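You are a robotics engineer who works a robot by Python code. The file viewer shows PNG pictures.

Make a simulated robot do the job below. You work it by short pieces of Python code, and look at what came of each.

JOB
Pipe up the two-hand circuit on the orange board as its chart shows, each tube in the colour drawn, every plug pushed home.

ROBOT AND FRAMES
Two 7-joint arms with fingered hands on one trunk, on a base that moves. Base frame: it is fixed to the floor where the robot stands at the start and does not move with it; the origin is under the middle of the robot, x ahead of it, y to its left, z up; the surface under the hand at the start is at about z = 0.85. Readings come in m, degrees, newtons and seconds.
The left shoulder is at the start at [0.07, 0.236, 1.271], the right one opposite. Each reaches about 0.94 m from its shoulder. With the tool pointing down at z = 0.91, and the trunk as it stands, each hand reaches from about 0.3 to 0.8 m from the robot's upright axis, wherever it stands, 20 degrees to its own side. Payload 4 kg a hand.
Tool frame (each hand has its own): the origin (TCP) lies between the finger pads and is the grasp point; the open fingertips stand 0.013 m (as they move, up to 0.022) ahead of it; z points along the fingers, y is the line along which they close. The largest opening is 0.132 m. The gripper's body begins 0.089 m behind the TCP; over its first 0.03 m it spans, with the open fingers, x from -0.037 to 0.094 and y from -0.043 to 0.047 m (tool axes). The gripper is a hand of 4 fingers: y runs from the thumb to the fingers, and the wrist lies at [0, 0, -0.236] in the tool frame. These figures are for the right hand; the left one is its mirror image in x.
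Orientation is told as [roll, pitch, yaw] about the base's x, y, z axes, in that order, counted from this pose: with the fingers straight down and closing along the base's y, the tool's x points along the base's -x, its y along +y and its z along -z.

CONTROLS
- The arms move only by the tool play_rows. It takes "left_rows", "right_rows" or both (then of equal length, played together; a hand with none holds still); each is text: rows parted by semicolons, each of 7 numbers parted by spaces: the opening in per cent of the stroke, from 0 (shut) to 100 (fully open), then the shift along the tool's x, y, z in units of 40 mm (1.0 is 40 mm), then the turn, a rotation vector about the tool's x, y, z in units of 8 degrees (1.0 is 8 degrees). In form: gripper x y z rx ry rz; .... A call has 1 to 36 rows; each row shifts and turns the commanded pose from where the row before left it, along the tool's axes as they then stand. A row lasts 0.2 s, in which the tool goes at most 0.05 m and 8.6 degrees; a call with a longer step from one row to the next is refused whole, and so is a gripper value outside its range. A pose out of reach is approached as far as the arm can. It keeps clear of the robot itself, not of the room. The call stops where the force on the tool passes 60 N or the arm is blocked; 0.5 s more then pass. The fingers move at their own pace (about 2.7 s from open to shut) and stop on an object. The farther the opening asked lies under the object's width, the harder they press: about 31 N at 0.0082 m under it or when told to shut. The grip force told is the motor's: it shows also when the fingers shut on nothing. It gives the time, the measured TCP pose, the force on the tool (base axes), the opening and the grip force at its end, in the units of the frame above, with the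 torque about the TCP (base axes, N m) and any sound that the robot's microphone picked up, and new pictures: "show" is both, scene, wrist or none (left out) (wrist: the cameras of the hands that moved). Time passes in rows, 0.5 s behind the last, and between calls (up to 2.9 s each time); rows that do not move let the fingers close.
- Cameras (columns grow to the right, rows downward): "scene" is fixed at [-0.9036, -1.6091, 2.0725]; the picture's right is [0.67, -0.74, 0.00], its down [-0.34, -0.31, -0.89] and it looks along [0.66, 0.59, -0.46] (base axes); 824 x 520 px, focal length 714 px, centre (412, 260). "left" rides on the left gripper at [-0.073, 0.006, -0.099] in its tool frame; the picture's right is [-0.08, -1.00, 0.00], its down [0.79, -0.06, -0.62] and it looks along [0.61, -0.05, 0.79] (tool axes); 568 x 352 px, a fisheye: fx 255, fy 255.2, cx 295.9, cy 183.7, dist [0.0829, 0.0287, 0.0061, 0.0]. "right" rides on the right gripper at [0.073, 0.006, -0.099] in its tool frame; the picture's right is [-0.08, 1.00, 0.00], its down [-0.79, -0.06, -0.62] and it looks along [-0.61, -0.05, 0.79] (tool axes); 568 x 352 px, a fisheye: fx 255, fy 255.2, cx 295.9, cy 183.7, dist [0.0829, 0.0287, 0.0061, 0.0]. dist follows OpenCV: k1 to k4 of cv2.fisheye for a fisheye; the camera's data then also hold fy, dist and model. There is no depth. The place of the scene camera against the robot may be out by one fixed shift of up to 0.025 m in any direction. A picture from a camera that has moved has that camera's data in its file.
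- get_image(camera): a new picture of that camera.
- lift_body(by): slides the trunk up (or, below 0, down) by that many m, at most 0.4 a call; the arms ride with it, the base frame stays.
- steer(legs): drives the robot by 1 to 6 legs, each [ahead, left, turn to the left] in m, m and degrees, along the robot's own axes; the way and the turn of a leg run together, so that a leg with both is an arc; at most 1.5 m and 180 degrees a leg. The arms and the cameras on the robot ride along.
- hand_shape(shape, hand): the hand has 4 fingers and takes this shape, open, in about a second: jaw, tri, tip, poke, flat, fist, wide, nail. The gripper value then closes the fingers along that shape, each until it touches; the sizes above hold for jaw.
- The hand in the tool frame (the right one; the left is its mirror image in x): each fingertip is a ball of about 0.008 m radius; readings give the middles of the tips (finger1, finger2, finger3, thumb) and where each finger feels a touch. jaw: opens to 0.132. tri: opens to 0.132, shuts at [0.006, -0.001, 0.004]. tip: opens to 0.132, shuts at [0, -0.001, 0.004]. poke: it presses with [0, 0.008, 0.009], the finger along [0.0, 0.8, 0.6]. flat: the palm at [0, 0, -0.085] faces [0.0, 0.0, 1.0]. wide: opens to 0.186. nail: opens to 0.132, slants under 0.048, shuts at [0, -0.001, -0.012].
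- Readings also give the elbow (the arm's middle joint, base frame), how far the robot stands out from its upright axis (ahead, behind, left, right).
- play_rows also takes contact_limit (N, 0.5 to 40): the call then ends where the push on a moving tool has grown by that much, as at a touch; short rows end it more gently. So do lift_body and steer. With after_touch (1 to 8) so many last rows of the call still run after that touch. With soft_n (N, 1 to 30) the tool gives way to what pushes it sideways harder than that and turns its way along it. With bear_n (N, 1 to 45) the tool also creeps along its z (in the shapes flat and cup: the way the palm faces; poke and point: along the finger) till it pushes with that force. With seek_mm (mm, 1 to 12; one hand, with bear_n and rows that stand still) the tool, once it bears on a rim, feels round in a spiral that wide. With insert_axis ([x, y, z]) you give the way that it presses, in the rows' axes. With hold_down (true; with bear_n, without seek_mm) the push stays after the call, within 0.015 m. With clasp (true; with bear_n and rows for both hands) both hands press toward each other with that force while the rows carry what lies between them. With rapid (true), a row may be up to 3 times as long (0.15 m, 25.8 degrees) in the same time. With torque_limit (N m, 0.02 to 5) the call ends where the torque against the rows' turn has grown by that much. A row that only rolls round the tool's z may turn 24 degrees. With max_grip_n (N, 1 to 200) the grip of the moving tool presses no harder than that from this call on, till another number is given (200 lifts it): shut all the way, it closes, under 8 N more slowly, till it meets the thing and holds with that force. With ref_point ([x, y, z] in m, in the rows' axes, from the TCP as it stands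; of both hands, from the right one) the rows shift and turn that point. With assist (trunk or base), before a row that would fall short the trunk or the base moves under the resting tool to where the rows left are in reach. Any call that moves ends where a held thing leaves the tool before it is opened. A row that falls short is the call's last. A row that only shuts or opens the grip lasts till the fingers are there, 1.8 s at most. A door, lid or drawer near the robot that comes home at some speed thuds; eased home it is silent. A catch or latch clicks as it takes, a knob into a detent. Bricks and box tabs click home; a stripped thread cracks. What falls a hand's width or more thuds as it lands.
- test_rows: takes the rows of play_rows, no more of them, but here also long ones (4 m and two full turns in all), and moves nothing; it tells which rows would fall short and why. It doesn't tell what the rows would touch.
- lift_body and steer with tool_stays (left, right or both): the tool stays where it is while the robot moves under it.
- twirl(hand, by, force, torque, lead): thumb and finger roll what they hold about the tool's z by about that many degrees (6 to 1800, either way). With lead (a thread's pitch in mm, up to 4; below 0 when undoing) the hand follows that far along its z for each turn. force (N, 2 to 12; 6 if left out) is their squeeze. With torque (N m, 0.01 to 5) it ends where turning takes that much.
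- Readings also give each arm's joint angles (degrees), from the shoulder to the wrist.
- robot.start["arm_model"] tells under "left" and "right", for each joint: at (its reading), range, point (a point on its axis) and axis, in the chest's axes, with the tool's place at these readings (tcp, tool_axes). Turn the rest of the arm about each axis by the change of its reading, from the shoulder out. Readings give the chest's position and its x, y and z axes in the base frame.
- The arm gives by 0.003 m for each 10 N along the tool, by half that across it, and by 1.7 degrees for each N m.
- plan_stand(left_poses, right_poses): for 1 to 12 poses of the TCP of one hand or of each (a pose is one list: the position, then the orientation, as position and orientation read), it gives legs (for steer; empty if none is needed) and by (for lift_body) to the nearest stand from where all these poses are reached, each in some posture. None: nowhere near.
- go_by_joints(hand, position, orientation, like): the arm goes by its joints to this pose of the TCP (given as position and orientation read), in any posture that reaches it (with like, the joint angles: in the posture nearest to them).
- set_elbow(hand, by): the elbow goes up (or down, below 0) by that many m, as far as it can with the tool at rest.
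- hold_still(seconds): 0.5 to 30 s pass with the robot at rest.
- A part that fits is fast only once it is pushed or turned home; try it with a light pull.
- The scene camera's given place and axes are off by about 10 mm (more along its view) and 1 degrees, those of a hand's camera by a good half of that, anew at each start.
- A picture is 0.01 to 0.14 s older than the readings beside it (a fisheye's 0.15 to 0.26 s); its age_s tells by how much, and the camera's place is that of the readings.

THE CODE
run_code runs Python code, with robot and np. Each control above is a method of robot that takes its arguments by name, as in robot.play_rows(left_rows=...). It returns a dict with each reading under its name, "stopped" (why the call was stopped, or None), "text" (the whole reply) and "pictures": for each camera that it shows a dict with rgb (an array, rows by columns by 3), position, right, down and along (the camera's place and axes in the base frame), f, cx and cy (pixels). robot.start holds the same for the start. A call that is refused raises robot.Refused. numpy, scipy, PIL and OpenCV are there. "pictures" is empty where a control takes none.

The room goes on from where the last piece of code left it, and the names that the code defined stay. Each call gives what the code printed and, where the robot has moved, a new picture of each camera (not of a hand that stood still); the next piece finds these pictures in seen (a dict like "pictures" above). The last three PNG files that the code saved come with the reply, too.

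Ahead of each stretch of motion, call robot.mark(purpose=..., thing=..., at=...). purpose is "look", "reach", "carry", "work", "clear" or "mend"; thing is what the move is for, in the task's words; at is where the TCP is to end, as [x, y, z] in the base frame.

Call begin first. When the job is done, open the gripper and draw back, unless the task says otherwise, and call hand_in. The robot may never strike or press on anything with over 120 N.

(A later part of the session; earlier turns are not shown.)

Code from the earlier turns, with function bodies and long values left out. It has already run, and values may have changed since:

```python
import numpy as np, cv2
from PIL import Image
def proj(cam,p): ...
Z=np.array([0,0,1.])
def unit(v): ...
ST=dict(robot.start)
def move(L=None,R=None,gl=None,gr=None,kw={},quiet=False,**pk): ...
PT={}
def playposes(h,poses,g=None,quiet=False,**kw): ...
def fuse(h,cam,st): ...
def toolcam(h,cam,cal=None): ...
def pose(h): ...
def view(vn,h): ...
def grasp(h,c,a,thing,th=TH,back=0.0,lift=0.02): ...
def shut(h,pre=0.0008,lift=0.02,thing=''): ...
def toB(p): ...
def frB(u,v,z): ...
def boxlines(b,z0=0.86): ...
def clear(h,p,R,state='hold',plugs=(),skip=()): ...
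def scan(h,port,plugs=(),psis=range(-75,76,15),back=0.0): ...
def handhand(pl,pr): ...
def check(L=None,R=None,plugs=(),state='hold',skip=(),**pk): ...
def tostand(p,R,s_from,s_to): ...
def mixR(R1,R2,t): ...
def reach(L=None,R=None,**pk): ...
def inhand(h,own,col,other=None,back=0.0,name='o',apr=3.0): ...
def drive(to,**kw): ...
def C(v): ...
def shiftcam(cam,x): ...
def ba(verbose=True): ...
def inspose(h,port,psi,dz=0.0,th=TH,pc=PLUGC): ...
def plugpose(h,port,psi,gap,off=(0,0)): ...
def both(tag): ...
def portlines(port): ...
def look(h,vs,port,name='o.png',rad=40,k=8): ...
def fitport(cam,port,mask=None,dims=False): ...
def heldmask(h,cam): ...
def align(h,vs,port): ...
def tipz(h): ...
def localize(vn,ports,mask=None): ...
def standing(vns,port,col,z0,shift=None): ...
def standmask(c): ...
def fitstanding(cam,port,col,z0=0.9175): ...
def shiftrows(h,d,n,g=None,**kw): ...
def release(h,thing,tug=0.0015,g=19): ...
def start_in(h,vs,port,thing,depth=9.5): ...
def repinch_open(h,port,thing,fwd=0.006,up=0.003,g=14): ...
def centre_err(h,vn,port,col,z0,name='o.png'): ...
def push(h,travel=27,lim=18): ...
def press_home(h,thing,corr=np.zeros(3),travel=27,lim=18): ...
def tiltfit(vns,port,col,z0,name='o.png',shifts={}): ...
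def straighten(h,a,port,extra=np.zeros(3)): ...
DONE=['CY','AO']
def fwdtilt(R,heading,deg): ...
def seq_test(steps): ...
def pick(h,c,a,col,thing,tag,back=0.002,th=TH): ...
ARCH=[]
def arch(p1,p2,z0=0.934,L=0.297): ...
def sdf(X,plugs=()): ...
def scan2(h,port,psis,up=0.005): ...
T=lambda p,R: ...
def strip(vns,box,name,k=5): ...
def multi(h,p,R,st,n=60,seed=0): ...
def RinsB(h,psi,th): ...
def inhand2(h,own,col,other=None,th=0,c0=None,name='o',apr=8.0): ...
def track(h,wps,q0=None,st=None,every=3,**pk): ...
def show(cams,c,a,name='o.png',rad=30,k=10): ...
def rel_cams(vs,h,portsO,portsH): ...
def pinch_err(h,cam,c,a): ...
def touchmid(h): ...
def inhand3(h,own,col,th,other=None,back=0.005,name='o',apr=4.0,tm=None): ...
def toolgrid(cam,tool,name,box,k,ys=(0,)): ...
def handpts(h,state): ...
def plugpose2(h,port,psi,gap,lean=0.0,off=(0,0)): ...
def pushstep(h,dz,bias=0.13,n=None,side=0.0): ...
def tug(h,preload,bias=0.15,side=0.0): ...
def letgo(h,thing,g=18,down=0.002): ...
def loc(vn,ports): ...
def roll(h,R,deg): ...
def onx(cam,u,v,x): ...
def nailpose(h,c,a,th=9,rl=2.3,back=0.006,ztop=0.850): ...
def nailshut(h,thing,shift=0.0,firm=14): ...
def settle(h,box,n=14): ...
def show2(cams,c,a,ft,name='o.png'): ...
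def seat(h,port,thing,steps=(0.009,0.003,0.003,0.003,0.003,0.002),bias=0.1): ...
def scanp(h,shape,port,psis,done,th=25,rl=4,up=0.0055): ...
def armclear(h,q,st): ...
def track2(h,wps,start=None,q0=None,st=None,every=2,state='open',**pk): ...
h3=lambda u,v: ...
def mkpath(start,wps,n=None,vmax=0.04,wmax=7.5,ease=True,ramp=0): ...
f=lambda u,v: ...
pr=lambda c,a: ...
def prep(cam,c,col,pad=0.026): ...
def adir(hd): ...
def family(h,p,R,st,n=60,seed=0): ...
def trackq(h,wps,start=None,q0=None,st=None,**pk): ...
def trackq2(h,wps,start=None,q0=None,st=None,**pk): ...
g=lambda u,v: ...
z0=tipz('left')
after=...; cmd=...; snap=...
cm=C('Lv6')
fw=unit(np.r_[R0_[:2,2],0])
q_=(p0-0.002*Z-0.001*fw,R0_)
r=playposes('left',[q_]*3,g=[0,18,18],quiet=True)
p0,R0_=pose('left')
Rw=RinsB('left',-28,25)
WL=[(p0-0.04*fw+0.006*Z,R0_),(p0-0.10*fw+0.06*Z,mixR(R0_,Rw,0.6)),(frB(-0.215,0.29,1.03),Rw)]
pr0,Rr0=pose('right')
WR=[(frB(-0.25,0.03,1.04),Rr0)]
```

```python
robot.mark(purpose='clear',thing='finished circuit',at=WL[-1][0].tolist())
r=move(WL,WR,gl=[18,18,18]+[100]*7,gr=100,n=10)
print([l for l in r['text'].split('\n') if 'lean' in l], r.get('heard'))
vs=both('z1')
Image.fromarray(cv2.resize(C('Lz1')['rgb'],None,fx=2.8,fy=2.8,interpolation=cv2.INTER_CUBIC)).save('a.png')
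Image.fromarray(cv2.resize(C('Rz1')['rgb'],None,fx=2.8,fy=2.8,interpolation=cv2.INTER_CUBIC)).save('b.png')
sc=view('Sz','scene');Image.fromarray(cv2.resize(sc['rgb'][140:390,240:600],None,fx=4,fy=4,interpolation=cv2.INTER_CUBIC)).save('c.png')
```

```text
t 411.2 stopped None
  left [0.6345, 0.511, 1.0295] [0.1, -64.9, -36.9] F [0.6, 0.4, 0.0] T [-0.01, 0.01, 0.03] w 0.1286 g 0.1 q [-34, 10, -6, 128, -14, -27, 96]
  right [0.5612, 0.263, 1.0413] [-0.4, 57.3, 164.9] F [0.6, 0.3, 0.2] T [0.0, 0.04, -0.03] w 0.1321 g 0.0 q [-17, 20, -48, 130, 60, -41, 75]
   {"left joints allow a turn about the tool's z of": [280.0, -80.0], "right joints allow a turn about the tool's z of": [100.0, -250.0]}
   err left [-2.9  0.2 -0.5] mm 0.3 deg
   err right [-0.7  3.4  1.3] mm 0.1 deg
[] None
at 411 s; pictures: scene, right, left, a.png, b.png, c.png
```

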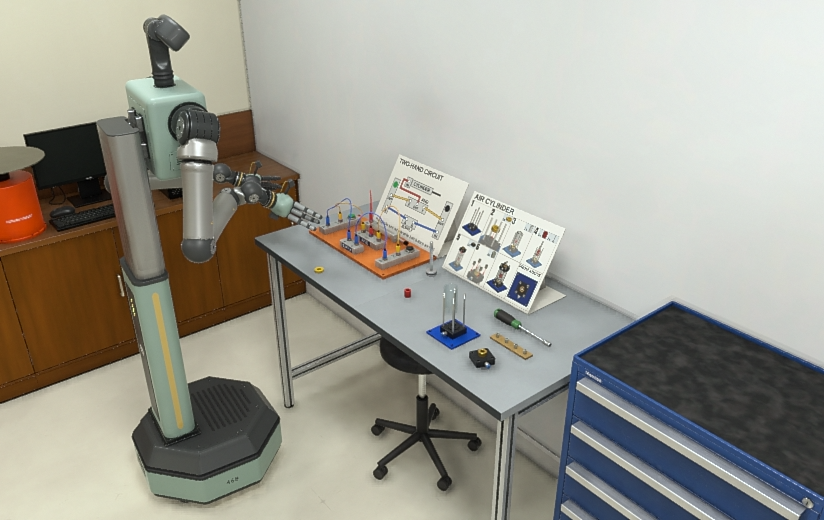

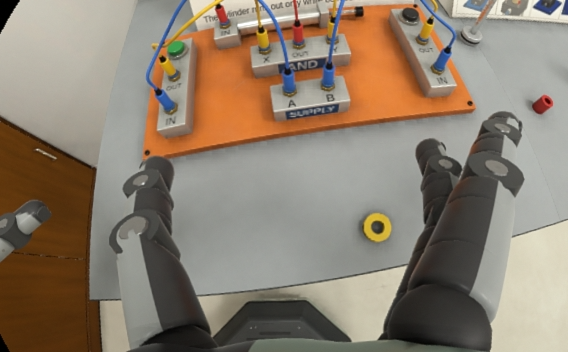

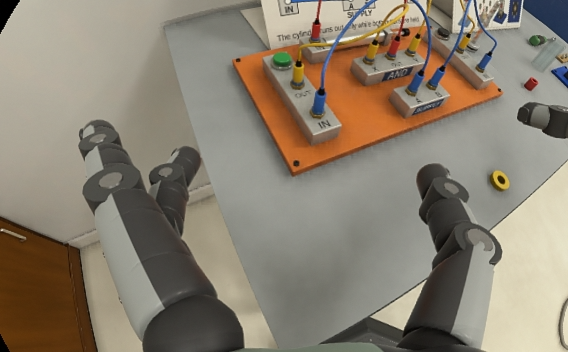

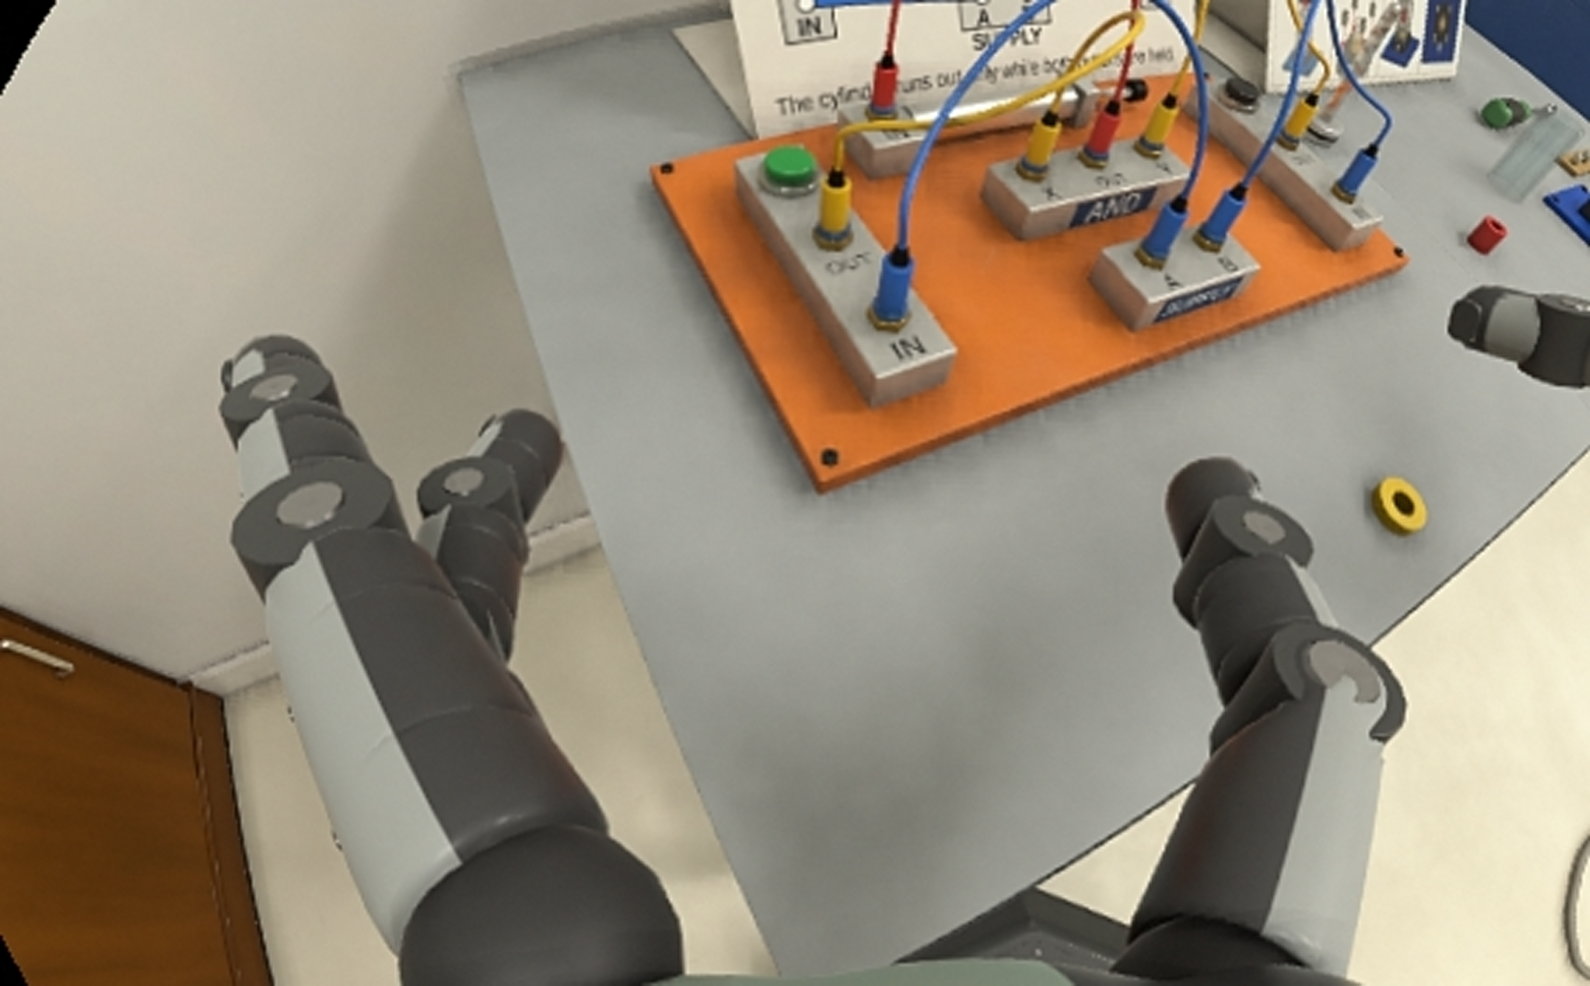

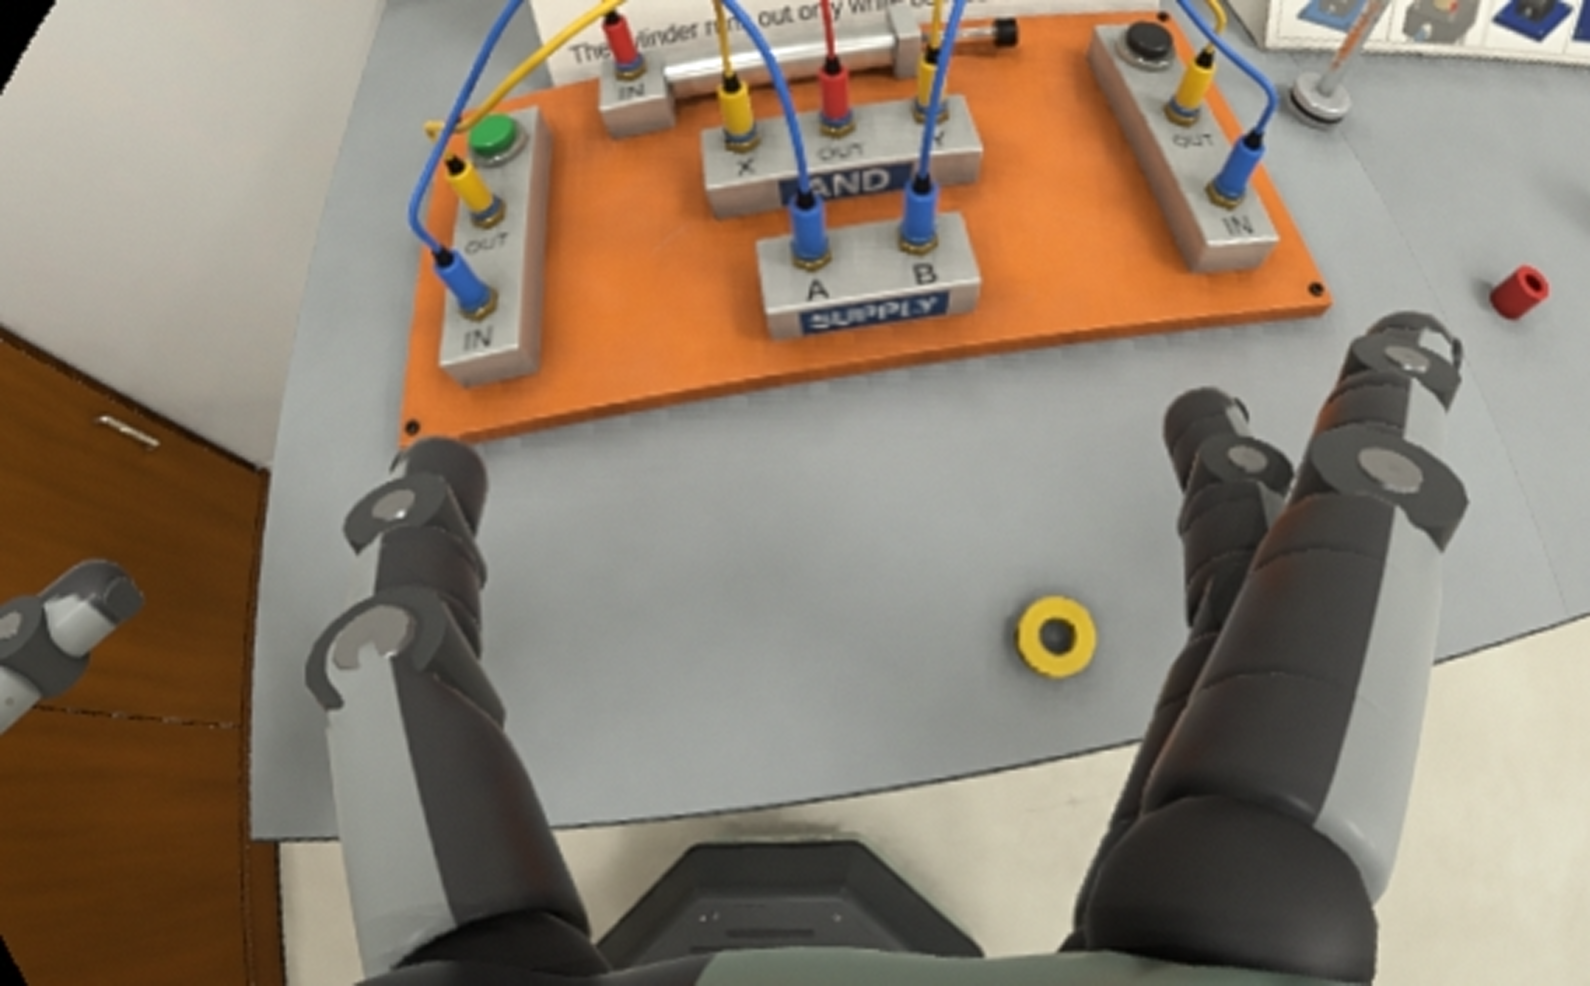

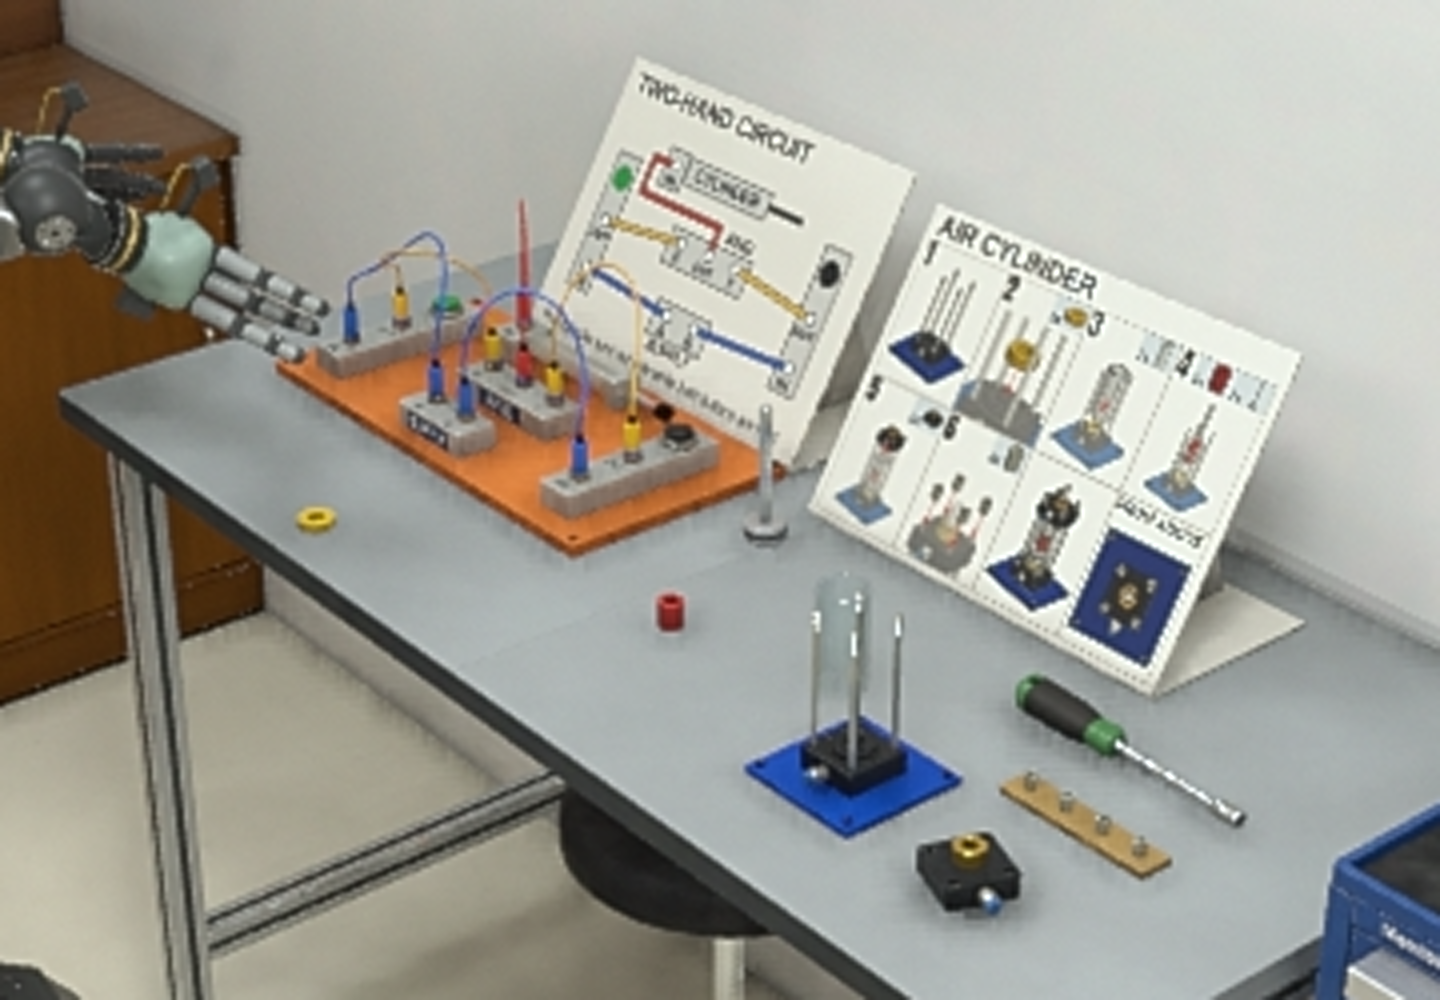

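```python
names=['CY','AO','X','Y','gOUT','kOUT','gIN','A','B','kIN'];rowsI=[]
for vn in ('Rz1','Lz1'):
    cm=C(vn);tl=[]
    for n_ in names:
        cc_=np.r_[PT[n_][:2],0.909];u,v=proj(cm,cc_).round().astype(int);rad=int(max(12,255/np.linalg.norm(cc_-cm['position'])*0.03))
        im=cv2.copyMakeBorder(cm['rgb'],40,40,40,40,cv2.BORDER_CONSTANT)[v+40-rad:v+40+rad,u+40-rad:u+40+rad]
        t=cv2.resize(im,(300,300),interpolation=cv2.INTER_CUBIC);cv2.putText(t,n_,(5,22),cv2.FONT_HERSHEY_SIMPLEX,0.7,(255,255,255),2);tl.append(t)
    rowsI+=[np.hstack(tl[:5]),np.hstack(tl[5:])]
Image.fromarray(np.vstack(rowsI)).save('a.png')
s0=robot.start['pictures']['scene']['rgb'];s1=C('Sz')['rgb']
Image.fromarray(np.vstack([cv2.resize(s[140:390,240:600],None,fx=3,fy=3,interpolation=cv2.INTER_CUBIC) for s in (s0,s1)])).save('b.png')
```

```text
at 411 s; pictures: a.png, b.png
```

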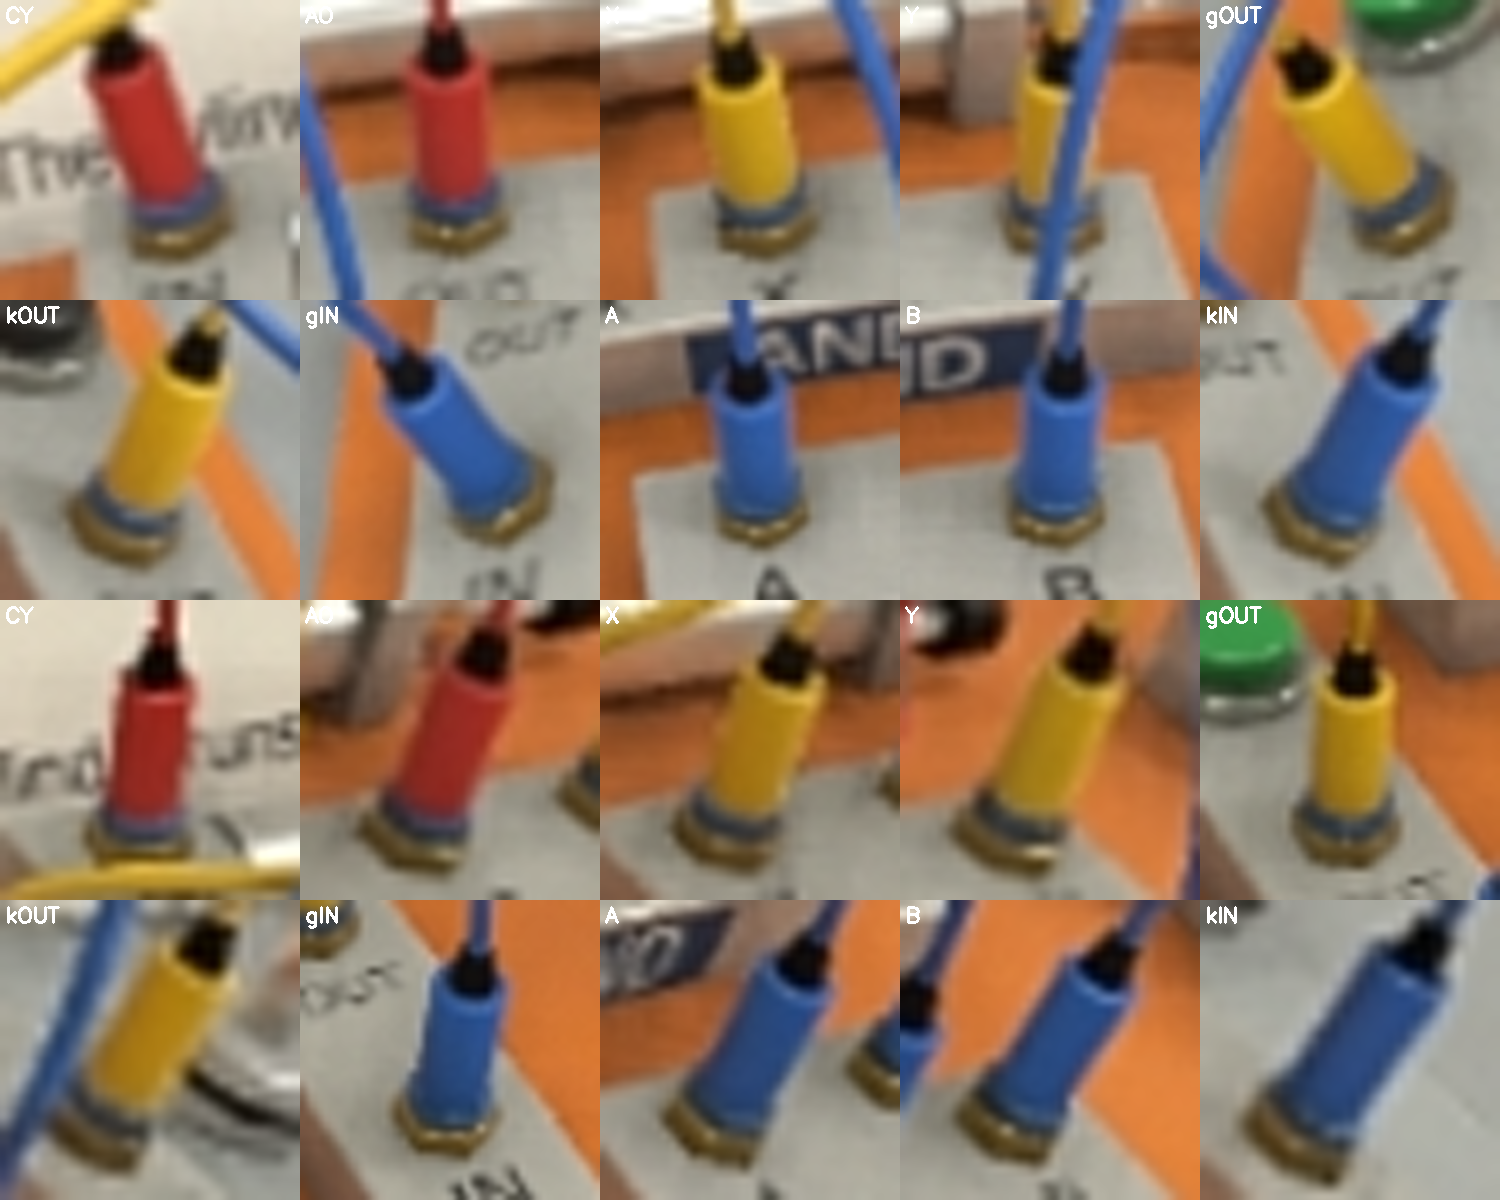

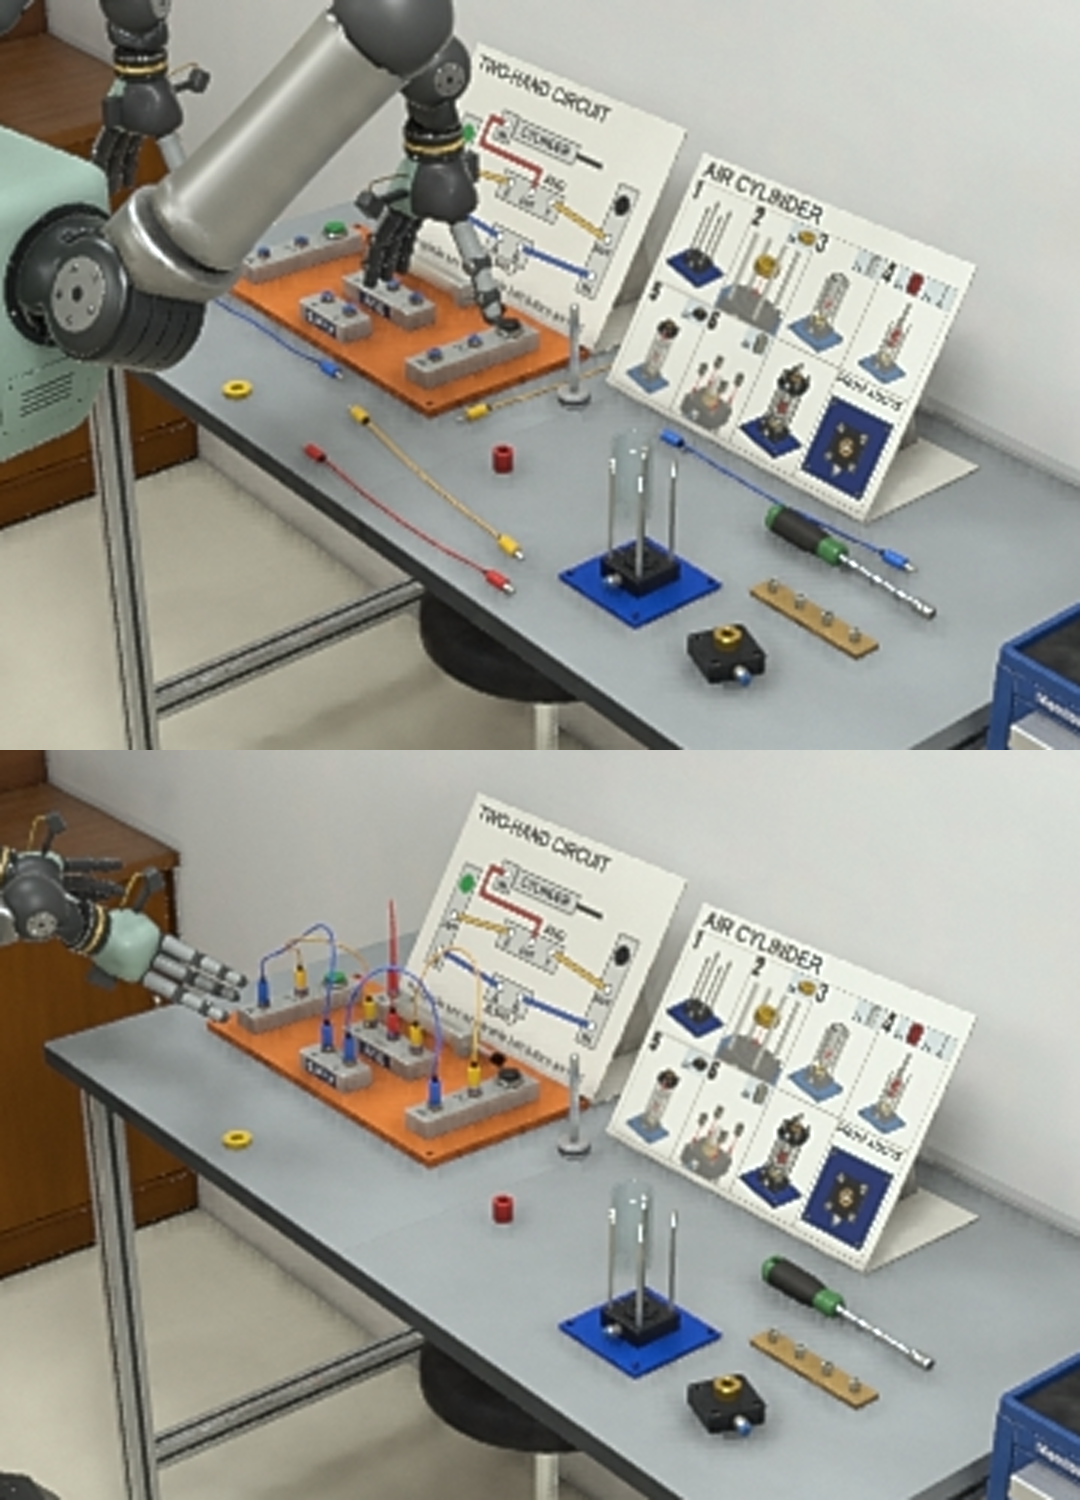

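Request:
hand_in()

```text
Handed in.
```

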